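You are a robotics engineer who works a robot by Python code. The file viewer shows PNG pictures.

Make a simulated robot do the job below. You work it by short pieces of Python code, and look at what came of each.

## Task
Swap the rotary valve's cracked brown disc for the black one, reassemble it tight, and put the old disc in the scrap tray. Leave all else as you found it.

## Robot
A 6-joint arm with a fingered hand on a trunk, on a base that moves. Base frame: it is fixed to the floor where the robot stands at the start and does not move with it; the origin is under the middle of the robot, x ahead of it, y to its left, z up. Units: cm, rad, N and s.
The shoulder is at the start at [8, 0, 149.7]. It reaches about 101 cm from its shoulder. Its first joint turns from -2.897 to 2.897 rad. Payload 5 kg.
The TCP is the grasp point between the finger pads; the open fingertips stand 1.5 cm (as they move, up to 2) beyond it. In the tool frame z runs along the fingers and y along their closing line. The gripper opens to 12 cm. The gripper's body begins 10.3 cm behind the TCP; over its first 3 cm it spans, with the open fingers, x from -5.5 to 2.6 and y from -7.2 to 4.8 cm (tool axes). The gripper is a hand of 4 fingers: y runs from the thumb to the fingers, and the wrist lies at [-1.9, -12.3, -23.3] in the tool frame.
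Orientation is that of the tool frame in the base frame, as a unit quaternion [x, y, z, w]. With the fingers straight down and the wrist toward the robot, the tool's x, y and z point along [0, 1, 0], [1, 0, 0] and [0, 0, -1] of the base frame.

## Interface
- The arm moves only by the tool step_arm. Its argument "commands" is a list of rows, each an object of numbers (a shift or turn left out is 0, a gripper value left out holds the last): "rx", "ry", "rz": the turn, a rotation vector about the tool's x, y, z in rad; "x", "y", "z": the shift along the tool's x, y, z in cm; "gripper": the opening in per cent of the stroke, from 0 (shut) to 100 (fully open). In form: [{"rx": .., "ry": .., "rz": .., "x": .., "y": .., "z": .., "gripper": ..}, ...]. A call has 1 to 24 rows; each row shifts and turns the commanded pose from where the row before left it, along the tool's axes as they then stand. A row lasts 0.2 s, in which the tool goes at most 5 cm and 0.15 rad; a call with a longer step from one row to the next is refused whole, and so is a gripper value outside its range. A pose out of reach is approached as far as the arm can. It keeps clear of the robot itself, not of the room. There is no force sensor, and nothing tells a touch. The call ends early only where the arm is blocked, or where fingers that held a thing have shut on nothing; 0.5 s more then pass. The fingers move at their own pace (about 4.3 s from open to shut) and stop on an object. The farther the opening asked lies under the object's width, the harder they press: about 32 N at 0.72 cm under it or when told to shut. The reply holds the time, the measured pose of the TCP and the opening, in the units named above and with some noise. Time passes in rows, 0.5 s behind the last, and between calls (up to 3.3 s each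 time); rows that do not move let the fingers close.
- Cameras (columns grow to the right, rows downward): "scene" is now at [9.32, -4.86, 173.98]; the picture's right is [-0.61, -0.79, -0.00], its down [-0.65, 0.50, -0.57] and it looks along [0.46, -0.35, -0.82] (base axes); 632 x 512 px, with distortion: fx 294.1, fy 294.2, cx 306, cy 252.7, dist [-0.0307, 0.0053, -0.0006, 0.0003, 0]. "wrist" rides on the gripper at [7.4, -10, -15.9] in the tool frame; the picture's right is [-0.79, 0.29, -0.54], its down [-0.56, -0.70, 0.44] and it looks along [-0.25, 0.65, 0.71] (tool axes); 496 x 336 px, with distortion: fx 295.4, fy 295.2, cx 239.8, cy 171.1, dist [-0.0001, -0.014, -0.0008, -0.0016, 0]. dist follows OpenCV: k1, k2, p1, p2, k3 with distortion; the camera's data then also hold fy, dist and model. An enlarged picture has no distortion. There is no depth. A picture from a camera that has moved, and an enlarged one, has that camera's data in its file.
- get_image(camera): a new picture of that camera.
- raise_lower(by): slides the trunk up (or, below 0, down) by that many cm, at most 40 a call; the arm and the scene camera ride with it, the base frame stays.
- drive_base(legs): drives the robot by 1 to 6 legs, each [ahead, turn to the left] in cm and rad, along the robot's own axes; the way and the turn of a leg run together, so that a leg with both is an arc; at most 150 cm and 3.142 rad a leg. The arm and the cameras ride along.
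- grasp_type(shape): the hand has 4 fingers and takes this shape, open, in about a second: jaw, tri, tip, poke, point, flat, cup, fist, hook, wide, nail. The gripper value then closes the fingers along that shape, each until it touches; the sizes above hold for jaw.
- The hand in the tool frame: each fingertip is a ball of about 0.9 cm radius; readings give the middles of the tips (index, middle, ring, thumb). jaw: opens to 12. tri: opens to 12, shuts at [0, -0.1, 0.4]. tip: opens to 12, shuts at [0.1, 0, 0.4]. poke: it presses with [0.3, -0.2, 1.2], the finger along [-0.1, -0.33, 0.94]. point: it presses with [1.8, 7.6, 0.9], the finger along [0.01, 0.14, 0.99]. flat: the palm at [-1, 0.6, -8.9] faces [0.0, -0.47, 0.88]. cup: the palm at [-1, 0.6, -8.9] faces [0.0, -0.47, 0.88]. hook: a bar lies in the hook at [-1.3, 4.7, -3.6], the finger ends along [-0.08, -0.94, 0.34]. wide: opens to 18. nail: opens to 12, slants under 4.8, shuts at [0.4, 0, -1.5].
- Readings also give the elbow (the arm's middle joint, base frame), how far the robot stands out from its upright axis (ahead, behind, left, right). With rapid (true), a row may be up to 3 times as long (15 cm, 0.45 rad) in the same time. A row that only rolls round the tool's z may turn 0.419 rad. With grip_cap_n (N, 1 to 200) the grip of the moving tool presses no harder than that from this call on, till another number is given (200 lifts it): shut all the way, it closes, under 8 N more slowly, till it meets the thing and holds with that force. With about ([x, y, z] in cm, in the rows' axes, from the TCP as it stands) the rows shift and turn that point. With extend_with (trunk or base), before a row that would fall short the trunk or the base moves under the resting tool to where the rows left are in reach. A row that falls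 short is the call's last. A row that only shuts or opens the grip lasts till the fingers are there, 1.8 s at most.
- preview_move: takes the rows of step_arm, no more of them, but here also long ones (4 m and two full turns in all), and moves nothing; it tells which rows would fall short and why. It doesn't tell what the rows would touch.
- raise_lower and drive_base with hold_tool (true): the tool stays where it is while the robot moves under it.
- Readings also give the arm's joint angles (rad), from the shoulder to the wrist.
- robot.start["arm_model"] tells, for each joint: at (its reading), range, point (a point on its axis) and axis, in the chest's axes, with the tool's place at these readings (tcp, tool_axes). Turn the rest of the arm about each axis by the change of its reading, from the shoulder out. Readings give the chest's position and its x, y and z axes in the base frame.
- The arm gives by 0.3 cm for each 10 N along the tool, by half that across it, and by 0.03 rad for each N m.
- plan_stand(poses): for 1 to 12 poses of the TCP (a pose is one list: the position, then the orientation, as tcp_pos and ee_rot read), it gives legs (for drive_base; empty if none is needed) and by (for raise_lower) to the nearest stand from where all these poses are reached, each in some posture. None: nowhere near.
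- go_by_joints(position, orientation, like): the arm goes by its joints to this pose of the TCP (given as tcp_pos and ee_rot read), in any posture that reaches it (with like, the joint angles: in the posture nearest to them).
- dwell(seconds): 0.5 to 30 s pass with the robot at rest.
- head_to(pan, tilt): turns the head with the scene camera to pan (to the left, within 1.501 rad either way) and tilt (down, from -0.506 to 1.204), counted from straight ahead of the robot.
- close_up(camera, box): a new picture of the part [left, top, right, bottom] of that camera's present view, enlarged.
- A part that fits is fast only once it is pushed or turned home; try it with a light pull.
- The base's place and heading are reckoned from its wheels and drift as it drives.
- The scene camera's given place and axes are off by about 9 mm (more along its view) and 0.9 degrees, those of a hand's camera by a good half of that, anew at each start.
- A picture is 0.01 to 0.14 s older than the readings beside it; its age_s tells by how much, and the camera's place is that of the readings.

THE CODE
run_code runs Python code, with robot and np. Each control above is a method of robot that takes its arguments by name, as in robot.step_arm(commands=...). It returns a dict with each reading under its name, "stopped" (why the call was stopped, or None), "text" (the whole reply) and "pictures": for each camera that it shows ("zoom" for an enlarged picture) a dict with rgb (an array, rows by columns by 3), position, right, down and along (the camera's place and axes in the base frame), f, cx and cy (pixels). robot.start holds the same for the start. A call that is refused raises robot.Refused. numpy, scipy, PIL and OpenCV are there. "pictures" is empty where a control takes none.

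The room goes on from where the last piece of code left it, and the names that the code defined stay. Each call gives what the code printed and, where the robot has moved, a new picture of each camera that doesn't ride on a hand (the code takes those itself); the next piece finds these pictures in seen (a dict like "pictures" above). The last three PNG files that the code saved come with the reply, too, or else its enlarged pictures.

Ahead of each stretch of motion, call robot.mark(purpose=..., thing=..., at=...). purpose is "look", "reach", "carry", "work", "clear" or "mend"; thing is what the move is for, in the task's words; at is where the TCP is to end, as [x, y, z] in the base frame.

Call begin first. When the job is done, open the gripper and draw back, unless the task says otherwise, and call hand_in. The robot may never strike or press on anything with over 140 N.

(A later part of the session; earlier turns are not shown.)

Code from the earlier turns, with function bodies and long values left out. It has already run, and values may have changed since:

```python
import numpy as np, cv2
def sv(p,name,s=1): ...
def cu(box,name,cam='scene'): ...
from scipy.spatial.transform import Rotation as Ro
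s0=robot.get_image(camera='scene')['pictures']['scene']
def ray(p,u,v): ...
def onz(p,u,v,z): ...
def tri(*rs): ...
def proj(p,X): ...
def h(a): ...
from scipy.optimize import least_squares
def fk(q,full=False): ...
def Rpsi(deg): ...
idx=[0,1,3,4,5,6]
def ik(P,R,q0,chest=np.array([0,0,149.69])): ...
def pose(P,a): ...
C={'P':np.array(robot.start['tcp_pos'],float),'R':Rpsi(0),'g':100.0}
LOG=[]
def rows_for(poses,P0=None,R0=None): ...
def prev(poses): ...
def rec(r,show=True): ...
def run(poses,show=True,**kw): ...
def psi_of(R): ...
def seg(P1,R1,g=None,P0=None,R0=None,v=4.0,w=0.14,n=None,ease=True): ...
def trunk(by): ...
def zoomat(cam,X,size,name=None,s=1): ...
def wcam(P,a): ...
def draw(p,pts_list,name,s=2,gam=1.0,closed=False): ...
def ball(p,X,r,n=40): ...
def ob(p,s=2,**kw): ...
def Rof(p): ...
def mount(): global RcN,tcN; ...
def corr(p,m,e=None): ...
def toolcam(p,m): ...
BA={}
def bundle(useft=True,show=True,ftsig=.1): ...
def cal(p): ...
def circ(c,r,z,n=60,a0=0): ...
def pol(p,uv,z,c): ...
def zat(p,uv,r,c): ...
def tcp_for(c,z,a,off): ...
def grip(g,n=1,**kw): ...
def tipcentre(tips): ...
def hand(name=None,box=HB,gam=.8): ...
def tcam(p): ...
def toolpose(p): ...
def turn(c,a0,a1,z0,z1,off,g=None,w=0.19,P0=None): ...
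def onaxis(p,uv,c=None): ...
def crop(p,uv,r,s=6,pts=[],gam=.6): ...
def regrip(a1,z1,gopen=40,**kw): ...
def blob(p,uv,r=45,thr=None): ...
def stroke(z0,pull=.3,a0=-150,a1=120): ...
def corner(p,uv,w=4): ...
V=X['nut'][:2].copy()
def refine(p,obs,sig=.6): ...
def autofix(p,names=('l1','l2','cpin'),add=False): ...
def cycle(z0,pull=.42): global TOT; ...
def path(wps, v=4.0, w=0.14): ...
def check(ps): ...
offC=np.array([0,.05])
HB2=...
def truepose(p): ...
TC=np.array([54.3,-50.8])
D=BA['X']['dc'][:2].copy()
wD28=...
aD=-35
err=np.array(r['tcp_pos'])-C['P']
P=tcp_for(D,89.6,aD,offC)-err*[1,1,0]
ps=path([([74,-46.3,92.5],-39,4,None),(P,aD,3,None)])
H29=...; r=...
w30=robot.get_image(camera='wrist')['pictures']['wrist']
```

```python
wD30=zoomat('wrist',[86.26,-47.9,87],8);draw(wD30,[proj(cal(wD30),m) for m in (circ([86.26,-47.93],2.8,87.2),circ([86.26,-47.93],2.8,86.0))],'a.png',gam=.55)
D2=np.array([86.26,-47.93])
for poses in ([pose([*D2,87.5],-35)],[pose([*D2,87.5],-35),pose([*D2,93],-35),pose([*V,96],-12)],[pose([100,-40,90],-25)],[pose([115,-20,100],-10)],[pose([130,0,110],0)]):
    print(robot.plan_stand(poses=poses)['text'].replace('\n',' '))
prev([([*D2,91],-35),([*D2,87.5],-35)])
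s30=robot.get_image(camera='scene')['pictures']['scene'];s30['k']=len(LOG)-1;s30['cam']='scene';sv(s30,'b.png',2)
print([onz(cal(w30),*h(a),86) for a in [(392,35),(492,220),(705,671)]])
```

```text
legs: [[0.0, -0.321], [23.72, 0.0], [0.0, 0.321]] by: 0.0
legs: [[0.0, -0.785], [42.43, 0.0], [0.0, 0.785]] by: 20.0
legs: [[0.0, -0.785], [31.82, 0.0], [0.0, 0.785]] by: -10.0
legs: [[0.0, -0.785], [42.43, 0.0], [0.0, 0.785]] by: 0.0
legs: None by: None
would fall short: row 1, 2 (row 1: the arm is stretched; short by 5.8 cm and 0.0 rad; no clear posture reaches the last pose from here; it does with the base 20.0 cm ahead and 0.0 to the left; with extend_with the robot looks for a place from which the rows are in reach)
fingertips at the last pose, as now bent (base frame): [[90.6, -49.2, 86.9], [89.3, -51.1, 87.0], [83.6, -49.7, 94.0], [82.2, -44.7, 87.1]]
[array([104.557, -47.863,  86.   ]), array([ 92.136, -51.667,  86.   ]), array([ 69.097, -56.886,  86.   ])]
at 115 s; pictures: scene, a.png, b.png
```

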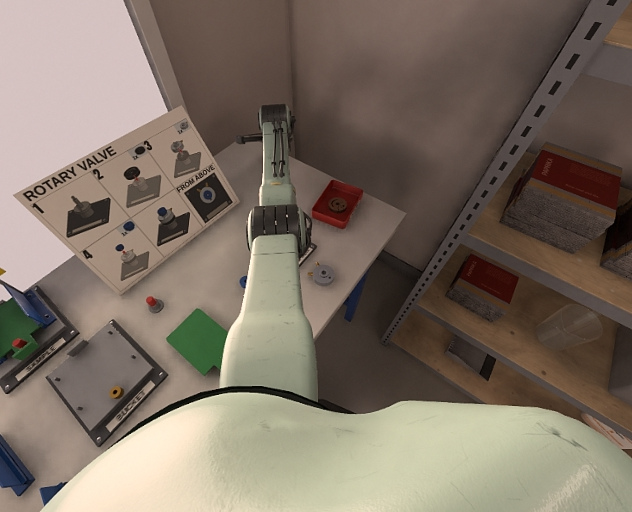

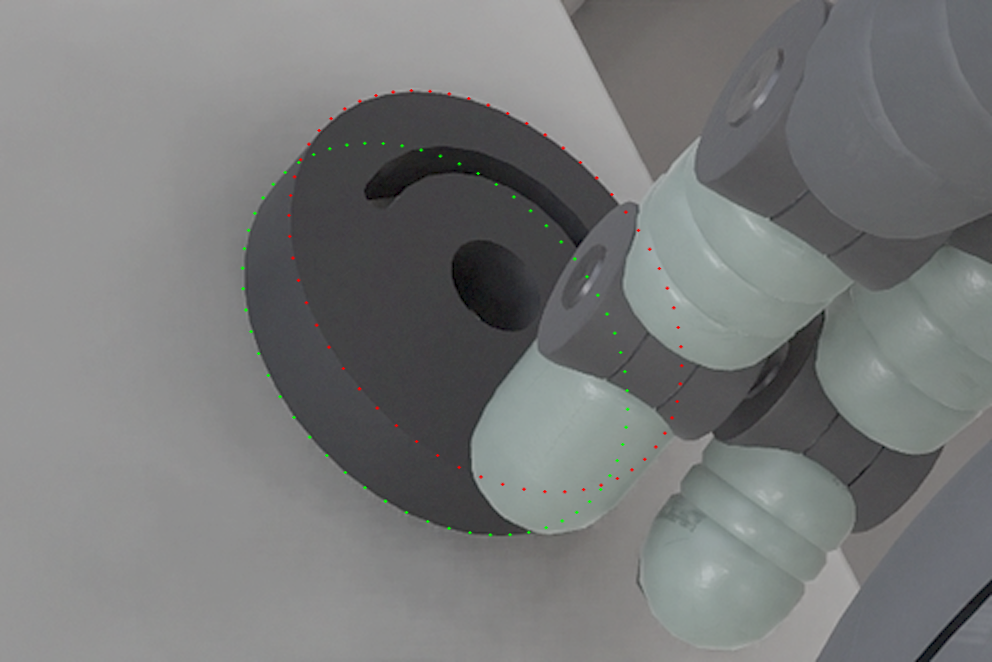

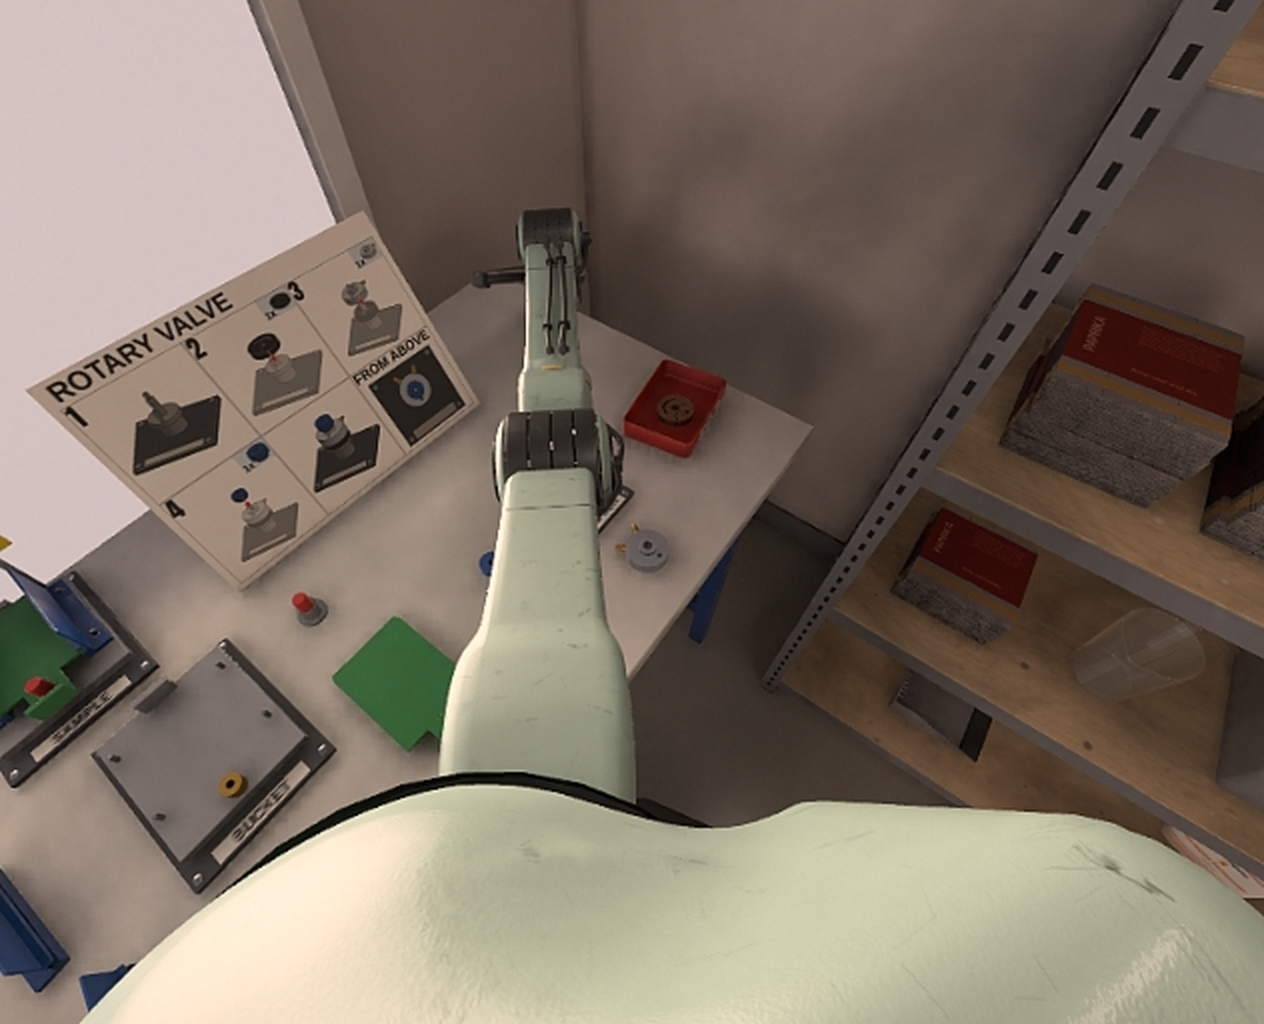

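```python
print('board top right',tri(ray(cal(s0),411/2,338/2),ray(cal(s30),363/2,210/2)),onz(cal(s30),480/2,403/2,86),onz(cal(s0),501/2,484/2,86))
C['P']=(np.array(C['last']['tcp_pos'])+toolpose(w30)[0])/2
Pg=tcp_for(D2,92.0,aD,offC)
ps=path([(C['P']+[-.3,-.5,1.5],aD,2,None),(Pg-[9.5,0,0],aD,3,None)])
if check(ps):
    robot.mark(purpose='reach',thing='black disc (it lies 8 cm farther now)',at=[*D2,87.5])
    r=run(ps)
    r=robot.drive_base(legs=[[9.5,0]]);C['P']=C['P']+[9.5,0,0];rec(r);print(r['robot x, y, heading'])
    H31=hand('a.png',HB2,gam=.6)
```

```text
board top right (array([ 88.391, -24.774, 112.785]), [np.float64(0.14431682365619658), np.float64(0.14431682365619564)]) [ 74.926 -28.344  86.   ] [ 74.653 -28.068  86.   ]
rows [2, 3] 5
every row is in reach
t 116.2 stop None P [ 76.72 -48.    92.13] err [ 0.001 -0.099  0.13 ] rot err deg [-0.106  0.203  0.181] open 7.41
  tips [[1.06, 4.67, 0.48], [-1.19, 4.71, 0.31], [-3.22, -0.79, -6.66], [-0.01, -4.77, 0.36]] chest [0.05, 0.09, 128.77]
t 117.9 stop None P [ 86.19 -48.18  92.15] err [-0.029 -0.279  0.15 ] rot err deg [-0.155  0.049  0.026] open 7.41
  tips [[1.06, 4.67, 0.48], [-1.19, 4.71, 0.31], [-3.22, -0.79, -6.66], [-0.01, -4.77, 0.36]] chest [9.47, -0.01, 128.83]
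[9.66, 0.18, -0.0]
at 118 s; pictures: scene, a.png
```

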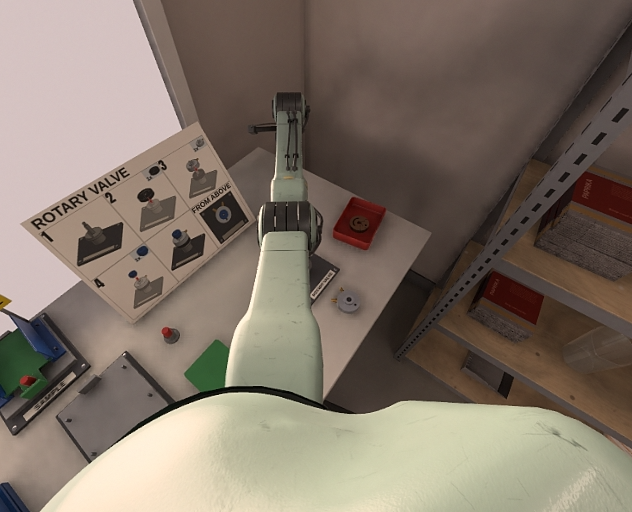

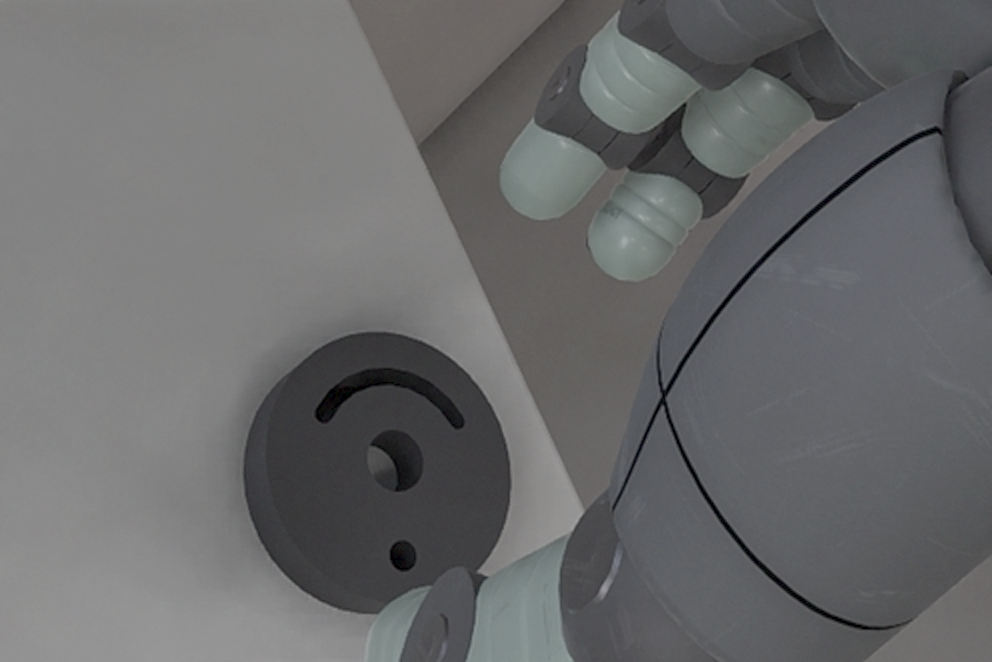

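```python
from scipy.ndimage import map_coordinates,gaussian_filter
def edges(p,uv,nrm,rad,sig=.8):
    im=np.log(p['rgb'].astype(float)+12);im=gaussian_filter(im,(sig,sig,0))
    s=np.arange(-rad-.5,rad+.51,.25);tg=np.c_[-nrm[:,1],nrm[:,0]]
    pr=0
    for o in (-1,0,1):
        q=uv[:,None,:]+s[None,:,None]*nrm[:,None,:]+o*tg[:,None,:]
        pr=pr+np.stack([map_coordinates(im[...,c],[q[...,1],q[...,0]],order=1,mode='nearest') for c in range(3)],-1)/3
    pr=np.exp(pr)
    g=np.linalg.norm(pr[:,4:]-pr[:,:-4],axis=2);s=s[2:-2];g=gaussian_filter(g,(0,1.2))
    i=np.argmax(g,1);ok=(i>0)&(i<len(s)-1);i=np.clip(i,1,len(s)-2);k=np.arange(len(i))
    a,b,c=g[k,i-1],g[k,i],g[k,i+1];off=s[i]+.25*np.clip(.5*(a-c)/(a-2*b+c-1e-9),-1,1)
    return uv+off[:,None]*nrm,ok&(b>1.0),b
def handmask(p):
    a=gaussian_filter(p['rgb'].astype(float),(1,1,0));m=(a[...,1]>a[...,0]*1.07+2)&(a[...,1]>a[...,2]*1.005)
    return cv2.dilate(cv2.morphologyEx(m.astype(np.uint8),cv2.MORPH_OPEN,np.ones((5,5))),np.ones((9,9)))
def polymask(p,polys,ref=None):
    m=np.zeros(p['rgb'].shape[:2],np.uint8)
    for pl in polys:
        q=np.array([h(a) for a in pl])
        if ref is not None: q=(q-[ref['cx'],ref['cy']])/ref['f']*p['f']+[p['cx'],p['cy']]
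        cv2.fillPoly(m,[np.round(q).astype(np.int32)],1)
    return m
def arc(c,r,z,a0=0,a1=360,n=60):
    t=np.radians(np.linspace(a0,a1,n,endpoint=False)+(a1-a0)/n/2)
    return np.c_[c[0]+r*np.cos(t),c[1]+r*np.sin(t),np.full(n,float(z))],np.c_[-np.sin(t),np.cos(t),np.zeros(n)]
def cat(l): return np.vstack([a for a,b in l]),np.vstack([b for a,b in l])
def fit(p,cam,model,x0,prior,mask=None,rads=(6,4,2.5,2),name=None,gam=.55):
    x=np.array(x0,float);x0=x.copy();H,W=p['rgb'].shape[:2]
    for rad in rads:
        P,T=model(x);uv=proj(cam,P);t=proj(cam,P+.01*T)-uv;t/=np.linalg.norm(t,axis=1)[:,None];n=np.c_[t[:,1],-t[:,0]]
        e,ok,g=edges(p,uv,n,rad);ok&=(uv[:,0]>3)&(uv[:,0]<W-4)&(uv[:,1]>3)&(uv[:,1]<H-4)
        if mask is not None: ok&=mask[np.clip(uv[:,1].astype(int),0,H-1),np.clip(uv[:,0].astype(int),0,W-1)]==0
        def f(x):
            d=((proj(cam,model(x)[0])-e)*n).sum(1)[ok]/.5
            return np.r_[np.sign(d)*np.sqrt(np.log1p(d*d/(rad/2)**2))*(rad/2),(x-x0)/prior]
        s=least_squares(f,x,x_scale='jac');x=s.x
    d=((proj(cam,model(x)[0])-e)*n).sum(1)[ok]
    if name: draw(p,[proj(cam,model(x)[0])[ok]],name,gam=gam)
    print('fit n',ok.sum(),'med px',round(float(np.median(np.abs(d))),2),'x',x,'sd',np.sqrt(np.diag(np.linalg.inv(s.jac.T@s.jac))))
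    return x
def hcam(p):
    # camera in axes parallel to the base's, origin at the TCP, by the commanded turn
    t=tcam(p);R=LOG[p['k']]['Rc'];q=dict(t)
    for k in ('position','right','down','along'): q[k]=R@t[k]
    return q
def place(l,x):
    P,T=cat(l);R=Ro.from_rotvec(np.radians([x[4],x[5],0])).as_matrix()@Ro.from_euler('z',x[3],degrees=True).as_matrix()
    return P@R.T+x[:3],T@R.T
SH=np.array([.63,.3,1.9,1.9,.2,50.])
def discmodel(camaz):
    def m(x):
        rh,rp,dp,rs,ws,hs=x[6:] if len(x)>6 else SH
        e1=rs*np.array([np.cos(np.radians(180-hs)),np.sin(np.radians(180-hs))]);e2=e1*[1,-1]
        return place([arc((0,0),2.795,0,n=120),arc((0,0),2.795,-1.2,camaz-70,camaz+70,46),arc((0,0),rh,0,n=40),arc((dp,0),rp,0,n=24),arc((0,0),rs+ws,0,180-hs,180+hs,26),arc((0,0),rs-ws,0,180-hs,180+hs,22),arc(e1,ws,0,-hs,180-hs,10),arc(e2,ws,0,180+hs,360+hs,10)],x)
    return m
cam=hcam(H31);c=onz(cam,*h((395,460)),87.2-92.15);pp=onz(cam,*h((403,555)),87.2-92.15);yaw=np.degrees(np.arctan2(*(pp-c)[1::-1]));print(c,pp,yaw)
Z31=hand(None,[152,208,250,280])
x=fit(Z31,hcam(Z31),discmodel(aD+143.5-yaw),[*c,yaw,0,0,*SH],np.array([1,1,1,10,.4,.4,.1,.1,.1,.2,.1,10]),polymask(Z31,[[(355,660),(375,595),(440,560),(570,520),(600,660)]],H31),name='a.png')
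```

```text
[ 0.147  0.118 -4.95 ] [-1.738  0.306 -4.95 ] 174.32670152590367
fit n 252 med px 0.11 x [  0.135   0.119  -4.91  173.728   0.334  -0.126   0.641   0.304   1.898   1.786   0.197  50.81 ] sd [0.003 0.005 0.01  0.096 0.074 0.084 0.002 0.002 0.003 0.002 0.002 0.268]
at 118 s; pictures: a.png
```

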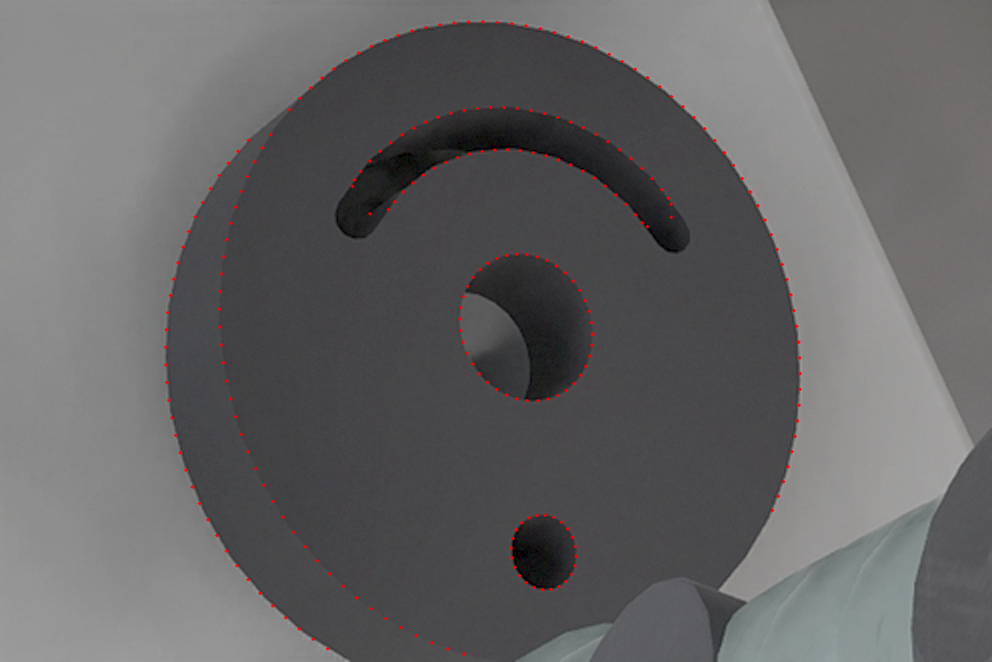

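```python
x=fit(Z31,hcam(Z31),discmodel(aD+143.5-yaw),[*x[:11],60],np.array([1,1,1,10,.4,.4,.1,.1,.1,.2,.1,10]),polymask(Z31,[[(355,660),(375,595),(440,560),(570,520),(600,660)]],H31))
SH=x[6:].copy()
off=Rpsi(aD)@np.array([0,.03,0])
P=C['P']+x[:3]-off+[0,0,.22]
robot.mark(purpose='reach',thing='black disc',at=P.tolist())
r=run(path([(P+[0,0,1.6],aD,4,None),(P,aD,4,None)]))
H32=hand('b.png',HB2,gam=.6)
OPENM=[[(355,660),(372,595),(440,560),(560,522),(605,470),(650,330),(700,250),(992,100),(992,660)]]
x=fit(H32,hcam(H32),discmodel(aD+143.5-yaw),[0,0,-.22,x[3],0,0],np.array([1,1,1,10,.4,.4]),polymask(H32,OPENM),rads=(10,6,4,2.5,2),name='a.png')
```

```text
fit n 263 med px 0.11 x [  0.136   0.118  -4.913 173.762   0.306  -0.121   0.641   0.304   1.898   1.788   0.197  59.79 ] sd [0.003 0.005 0.009 0.075 0.071 0.081 0.002 0.002 0.003 0.002 0.002 0.13 ]
rows [4, 4] 8
t 119.7 stop None P [ 86.26 -47.98  87.52] err [-0.07  -0.214  0.213] rot err deg [-0.106  0.203  0.181] open 7.41
  tips [[1.06, 4.67, 0.48], [-1.19, 4.71, 0.31], [-3.22, -0.79, -6.66], [-0.01, -4.77, 0.36]] chest [9.64, 0.01, 128.78]
fit n 242 med px 0.09 x [  0.099   0.007  -0.236 173.744   0.306  -0.089] sd [0.005 0.01  0.016 0.162 0.119 0.153]
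at 120 s; pictures: scene, b.png, a.png
```

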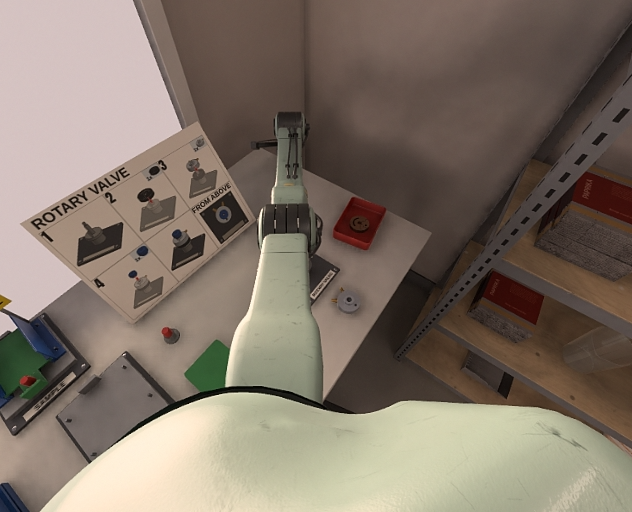

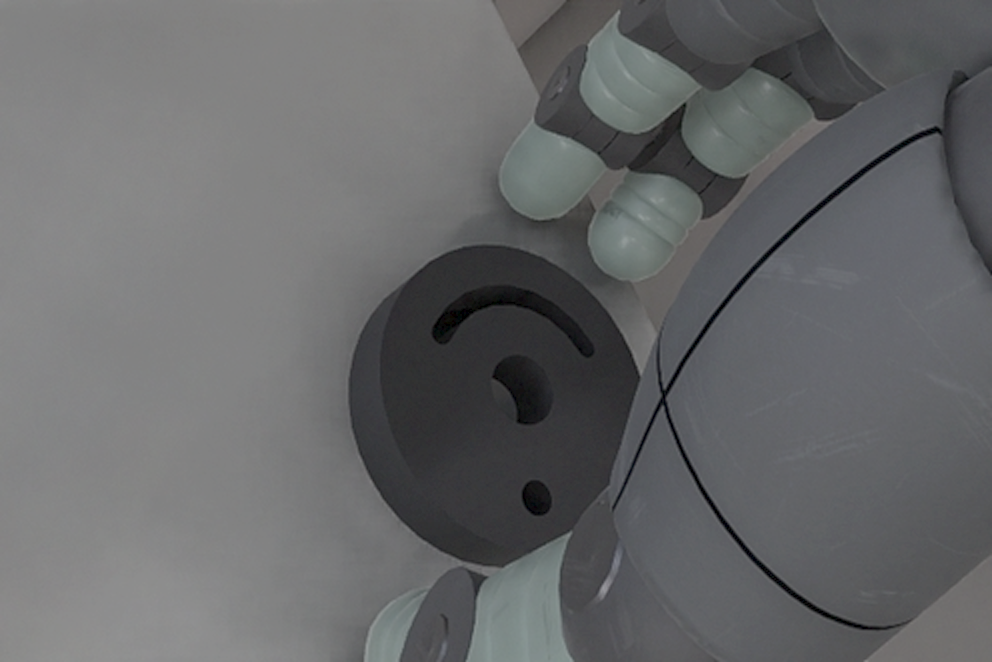

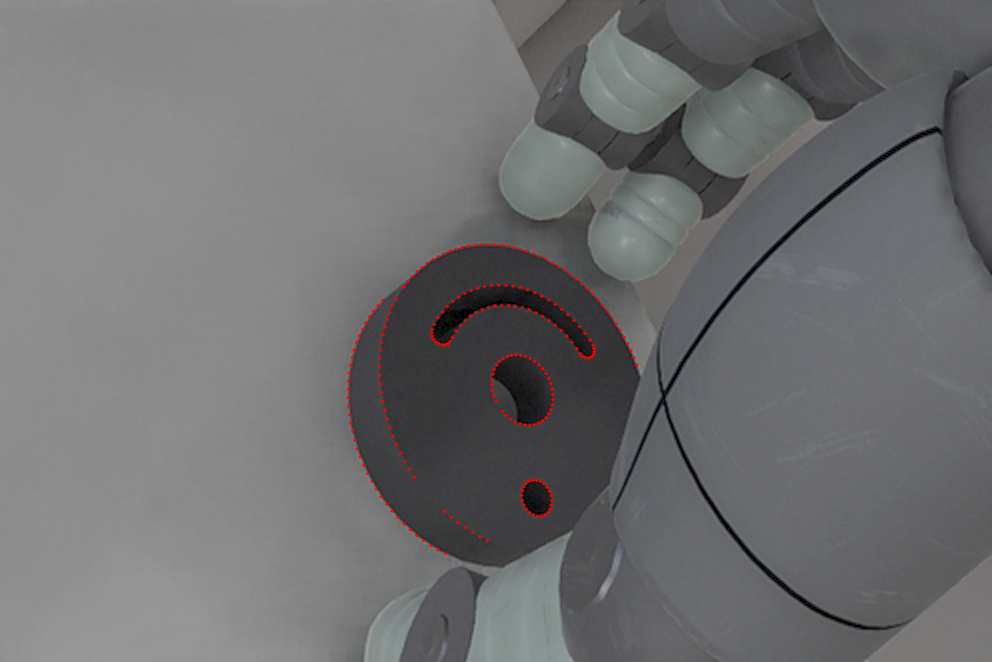

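```python
P=C['P']+[.06,0,-.11]
r=run([(P,C['R'],57),(P,C['R'],0),(P,C['R'],0)],grip_cap_n=14);print(tipcentre(r['fingertips']))
H33=hand('b.png',HB2,gam=.6)
SHUTM=[[(380,660),(385,560),(420,510),(470,495),(520,497),(590,472),(612,455),(630,380),(660,300),(700,250),(992,100),(992,660)]]
xd=fit(H33,hcam(H33),discmodel(aD+143.5-yaw),[0,0,-.13,x[3],0,0],np.array([1,1,1,10,4,4]),polymask(H33,SHUTM),rads=(10,6,4,2.5,2),name='a.png')
```

```text
t 121.9 stop None P [ 86.41 -47.93  87.42] err [ 0.02  -0.164  0.223] rot err deg [-0.154  0.049  0.128] open 4.91
  tips [[1.23, 3.19, 0.38], [-1.2, 3.38, 0.46], [-3.28, -0.79, -7.37], [-0.03, -3.55, 0.32]] chest [9.61, 0.03, 128.78]
(array([-0.244, -0.022]), np.float64(3.534165174271345))
fit n 202 med px 0.09 x [ -0.029  -0.065  -0.218 174.593   0.589  -0.104] sd [0.007 0.013 0.021 0.204 0.14  0.217]
at 122 s; pictures: scene, b.png, a.png
```

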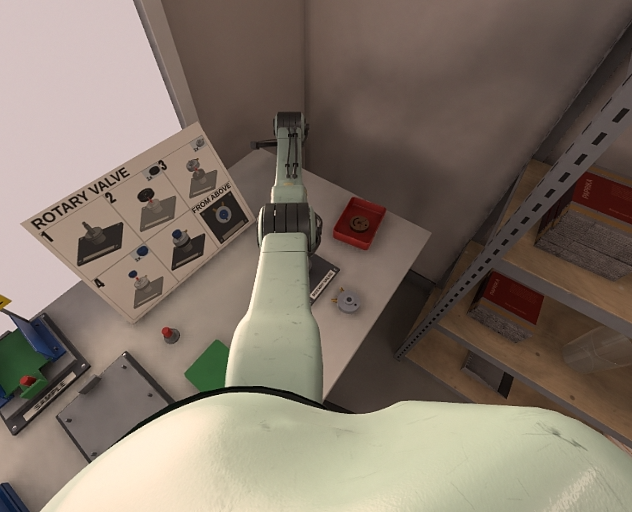

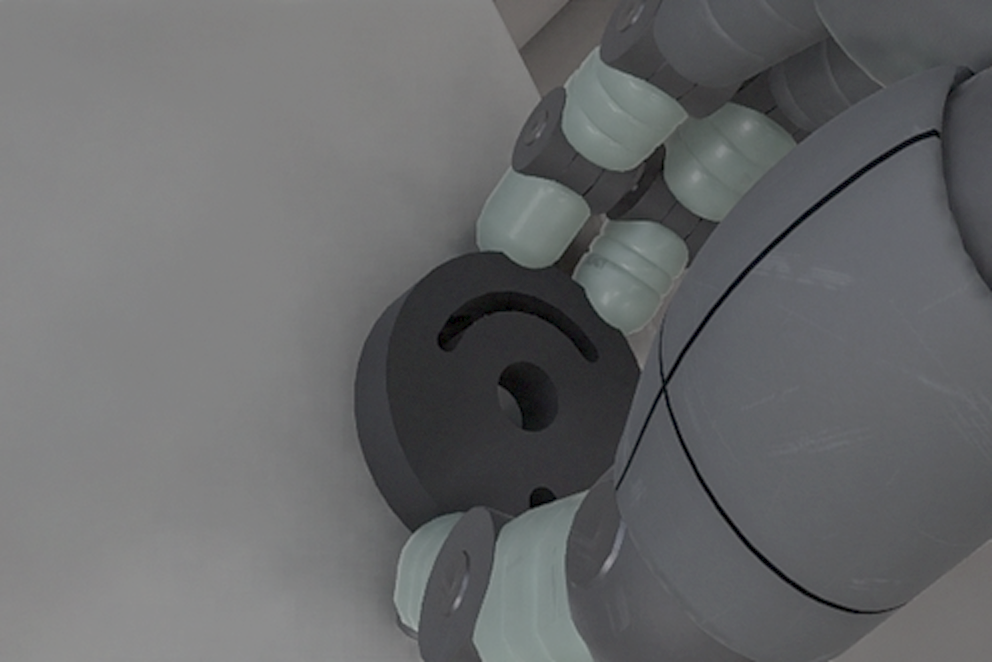

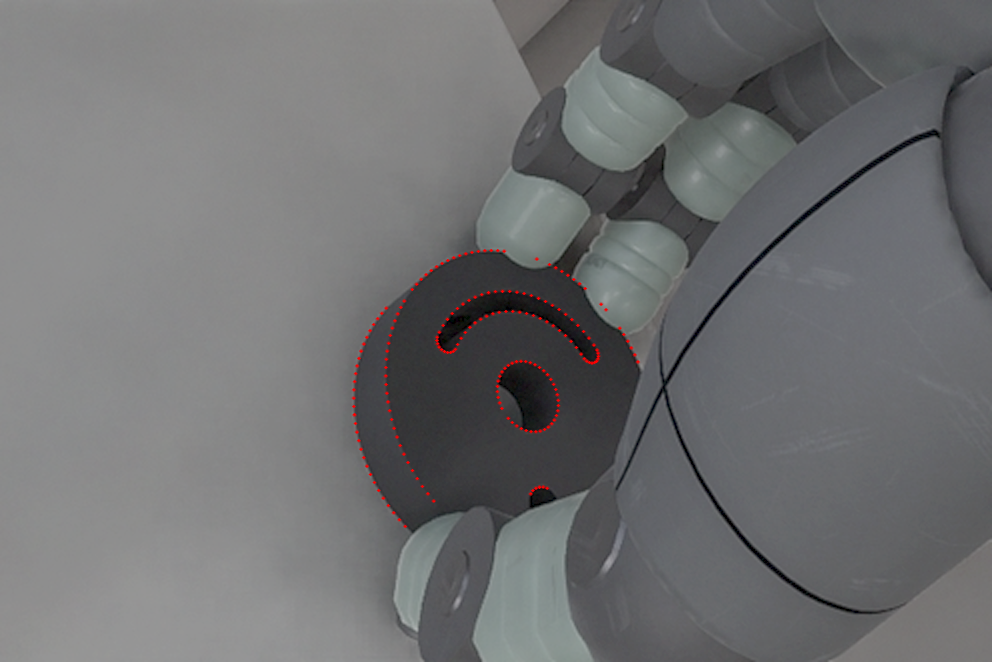

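```python
P0=C['P'].copy()
ps=path([(P0+[0,0,1.0],aD,2,None),(P0+[-1,.5,4.5],aD,3,None),([69.5,-37.5,98],-20,9,None)])
if check(ps):
    robot.mark(purpose='carry',thing='black disc to the rotary valve',at=[*V,91.5])
    r=run(ps);print(r['elbow'])
    H34=hand('b.png',HB2,gam=.6)
    xd=fit(H34,hcam(H34),discmodel(aD+143.5-yaw),[0,0,-.2,xd[3]+15,0,0],np.array([1,1,1,10,4,4]),polymask(H34,SHUTM)|handmask(H34),rads=(10,6,4,2.5,2),name='a.png')
```

```text
rows [2, 3, 9] 14
every row is in reach
t 125.2 stop None P [ 69.27 -37.72  98.14] err [-0.23 -0.22  0.14] rot err deg [-0.413 -0.009  0.05 ] open 4.81
  tips [[1.15, 3.27, 0.48], [-1.16, 3.19, 0.4], [-3.29, -0.59, -7.76], [-0.03, -3.55, 0.32]] chest [9.65, 0.01, 128.78]
[38.25, -18.12, 98.49]
fit n 181 med px 0.12 x [ -0.015  -0.045  -0.239 189.245   0.135   0.537] sd [0.011 0.012 0.022 0.237 0.161 0.241]
at 125 s; pictures: scene, b.png, a.png
```

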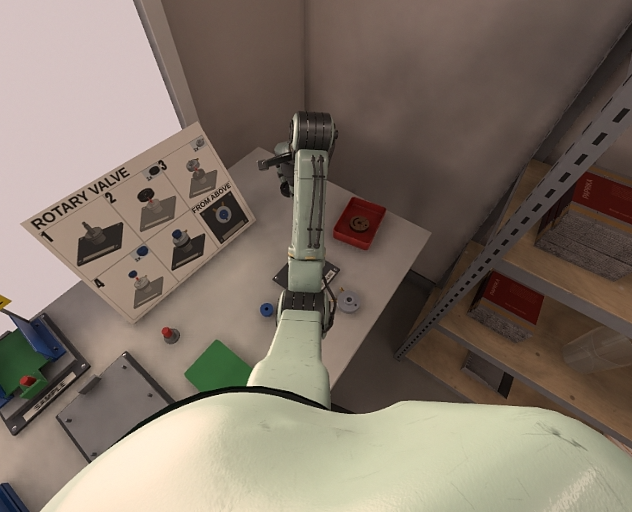

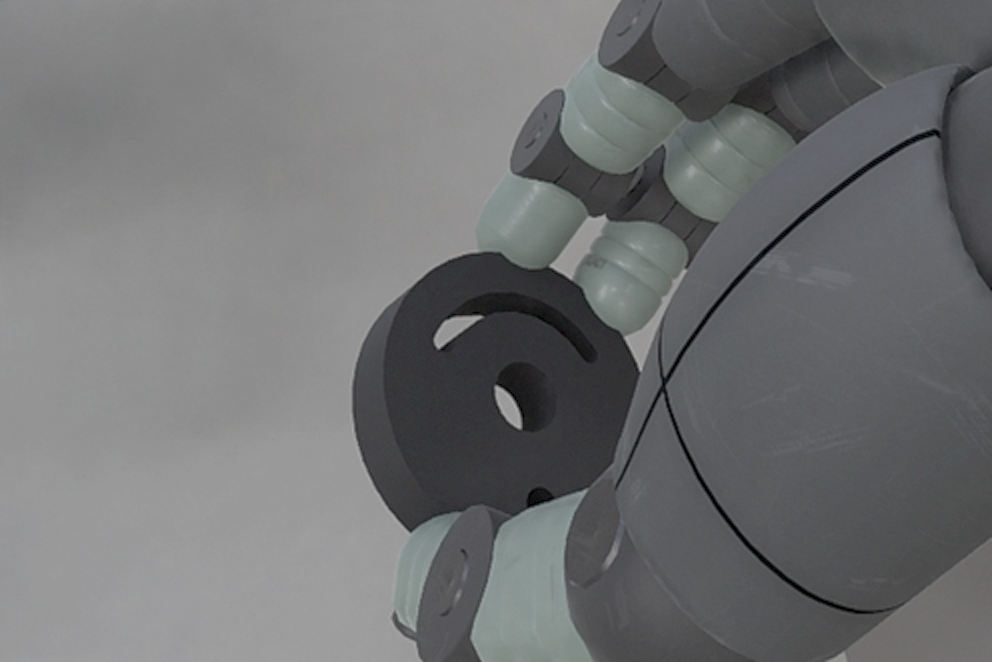

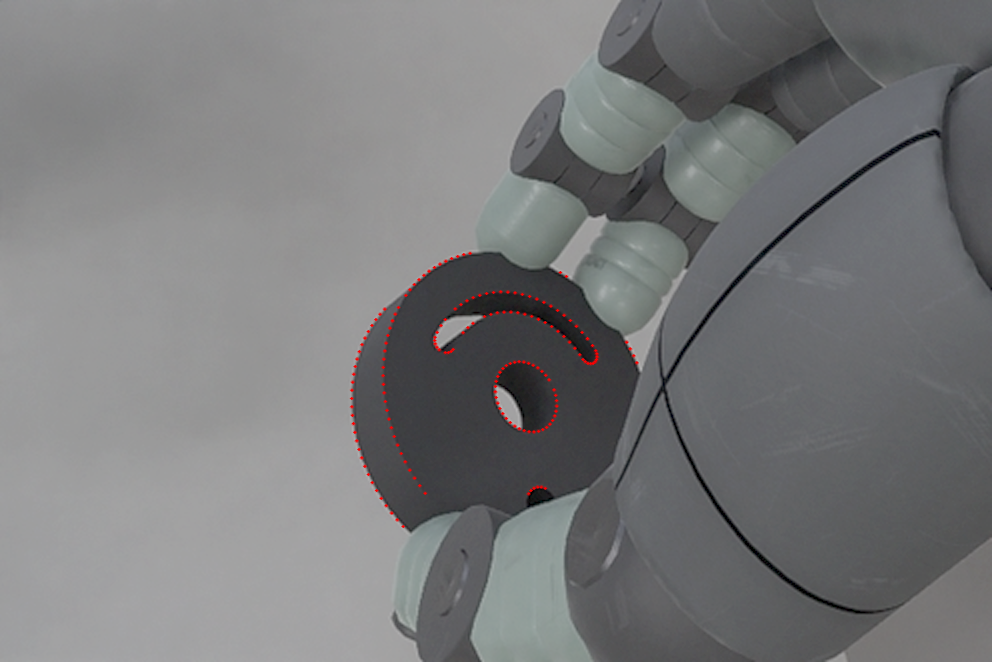

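```python
r=robot.drive_base(legs=[[-9.5,0]]);C['P']=C['P']-[9.5,0,0];rec(r);print(r['robot x, y, heading'],r['trunk travel left (down, up)'])
assert not r['stopped']
r=rec(robot.raise_lower(by=27,hold_tool=True));print(r['trunk travel left (down, up)'])
assert not r['stopped'] and np.linalg.norm(np.array(r['tcp_pos'])-C['P'])<1.5
w35=robot.get_image(camera='wrist')['pictures']['wrist'];w35['k']=len(LOG)-1;w35['cam']='wrist'
C['P']=(np.array(r['tcp_pos'])+toolpose(w35)[0])/2
s35=zoomat('scene',[44,-24,88],36);X=BA['X']
draw(s35,[proj(cal(s35),np.array([X[k] for k in ('l1','l2','l3','l4','rivFL','rivFR','rivBL','rivBR')]))],'c.png')
aI=-13.75
ps=path([([V[0]+1.2,V[1]-1.3,97.5],aI-1,4,None),([V[0],V[1]+.04,96.5],aI,3,None)])
r=run(ps)
H36=hand('a.png',HB2,gam=.6);wV36=zoomat('wrist',[50,-28.7,88],17,'b.png',2)
```

```text
t 126.7 stop None P [ 59.66 -37.71  98.22] err [-0.34 -0.21  0.22] rot err deg [-0.413 -0.009 -0.11 ] open 4.81
  tips [[1.15, 3.27, 0.48], [-1.16, 3.19, 0.4], [-3.29, -0.59, -7.76], [-0.03, -3.55, 0.32]] chest [-0.25, -0.05, 128.84]
[0.16, 0.17, 0.001] [-56.7, 27.3]
t 131.1 stop None P [ 59.71 -37.72  98.04] err [-0.29 -0.22  0.04] rot err deg [-0.385  0.15   0.05 ] open 4.81
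  tips [[1.15, 3.27, 0.48], [-1.16, 3.19, 0.4], [-3.29, -0.59, -7.76], [-0.03, -3.55, 0.32]] chest [-0.09, -0.01, 155.71]
[-83.7, 0.3]
rows [4, 3] 7
t 132.9 stop None P [ 51.82 -28.2   96.47] err [ 0.104 -0.084 -0.03 ] rot err deg [-0.161  0.019 -0.219] open 4.81
  tips [[1.15, 3.27, 0.48], [-1.16, 3.19, 0.4], [-3.29, -0.59, -7.76], [-0.03, -3.55, 0.32]] chest [-0.09, -0.01, 155.69]
at 133 s; pictures: scene, c.png, a.png, b.png
```

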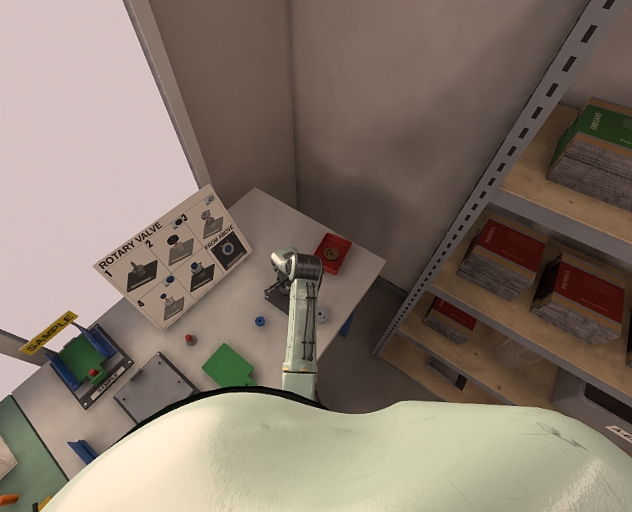

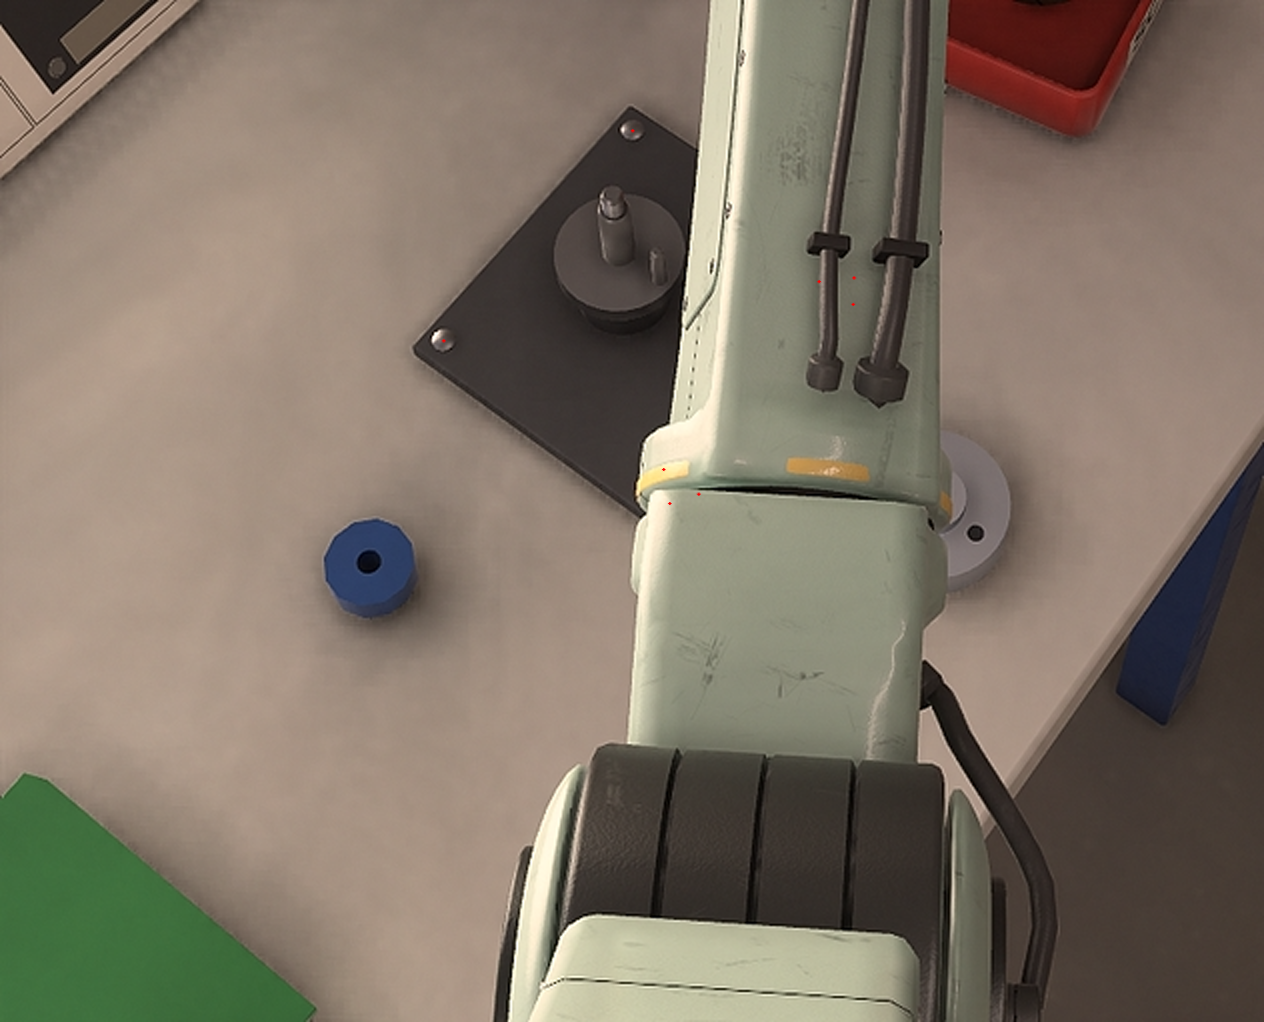

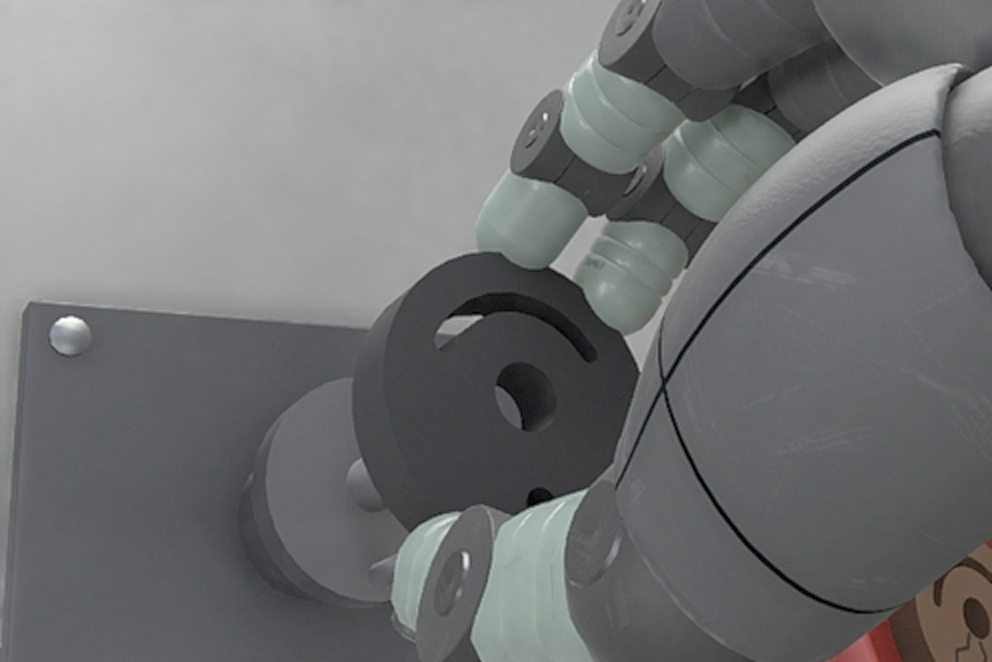

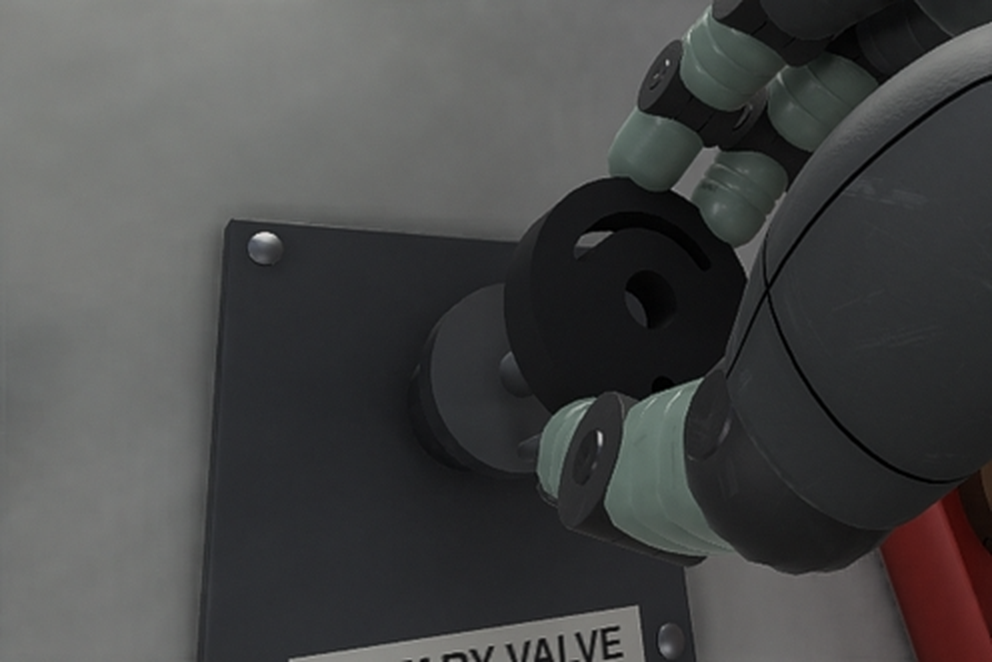

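```python
X=BA['X'];ZS=90.05
V3=np.r_[V,ZS];AV=195.45
def toV(q): return Ro.from_euler('z',-AV,degrees=True).apply(np.array(q)-V3)
VP={k:toV(X[k]) for k in ('l1','l2','l3','l4','rivFL','rivFR','rivBL','rivBR','cpin')};print(VP)
def valvefit(obs,rs=.12):
    # valve seat's pose from the TCP (commanded axes): x y z yaw tiltx tilty
    p=obs[0][0];L=LOG[p['k']]
    rv=np.degrees((Ro.from_matrix(L['R']@L['Rc'].T).as_rotvec()+Ro.from_matrix(toolpose(p)[1]@L['Rc'].T).as_rotvec())/2)
    x0=np.r_[V3-(L['P']+toolpose(p)[0])/2,AV-rv[2],-rv[0],-rv[1]]
    def f(x):
        res=[(proj(hcam(p),place([(VP[n][None],np.zeros((1,3)))],x)[0])[0]-h(uv))/.5 for p,n,uv in obs]
        return np.r_[np.concatenate(res),(x-x0)/[.3,.3,.1,.4,rs,rs]]
    s=least_squares(f,x0);print('valve',s.x,'from readings',x0,'cost',round(2*s.cost,1),'sd',np.sqrt(np.diag(np.linalg.inv(s.jac.T@s.jac))));return s.x
xv=valvefit([(wV36,'rivBL',(265,247)),(wV36,'rivFR',(671,641)),(wV36,'l4',corner(wV36,(639,606))),(H36,'rivBL',(70,335))])
Z36=hand(None,[185,180,280,262])
xd=fit(Z36,hcam(Z36),discmodel(aD+143.5-yaw),[*xd[:3],195.5,0,0],np.array([1,1,1,10,4,4]),polymask(Z36,SHUTM,H36)|handmask(Z36),rads=(8,6,4,2.5,2),name='a.png')
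def at(x,q): return place([(np.array([q],float),np.zeros((1,3)))],x)[0][0]
def flange(x): return place([arc((0,0),x[6],0,n=120)],x)
m=polymask(H36,[[(345,0),(345,440),(385,560),(385,660),(992,660),(992,0)]])
xf=fit(H36,hcam(H36),flange,[*xv,2.4],np.array([.3,.3,.01,.01,.01,.01,.2]),m,rads=(5,3,2),name='b.png')
print('shaft top',at(xv,(0,0,4.37)),'disc hole bottom',at(xd,(0,0,-1.2)))
s36=zoomat('scene',[*V,93],14,'c.png',2)
```

```text
{'l1': array([ 5.593, -4.707, -3.17 ]), 'l2': array([ 7.187, -4.696, -3.169]), 'l3': array([ 7.189,  4.685, -3.169]), 'l4': array([ 5.603,  4.683, -3.169]), 'rivFL': array([ 6.591, -5.609, -3.115]), 'rivFR': array([ 6.58 ,  5.569, -3.115]), 'rivBL': array([-4.116, -5.597, -3.114]), 'rivBR': array([-4.108,  5.584, -3.114]), 'cpin': array([ 1.893, -0.003,  2.803])}
valve [  0.039  -0.027  -6.405 195.668   0.167  -0.03 ] from readings [ -0.001  -0.038  -6.449 195.67    0.175  -0.035] cost 1.6 sd [0.02  0.019 0.043 0.11  0.119 0.12 ]
fit n 177 med px 0.15 x [ -0.013  -0.053  -0.236 195.472   0.031   0.525] sd [0.006 0.005 0.012 0.139 0.087 0.121]
fit n 55 med px 0.08 x [  0.037  -0.042  -6.405 195.668   0.167  -0.03    2.396] sd [0.007 0.01  0.01  0.01  0.01  0.01  0.007]
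shaft top [ 0.037 -0.04  -2.036] disc hole bottom [-0.024 -0.052 -1.436]
at 133 s; pictures: a.png, b.png, c.png
```

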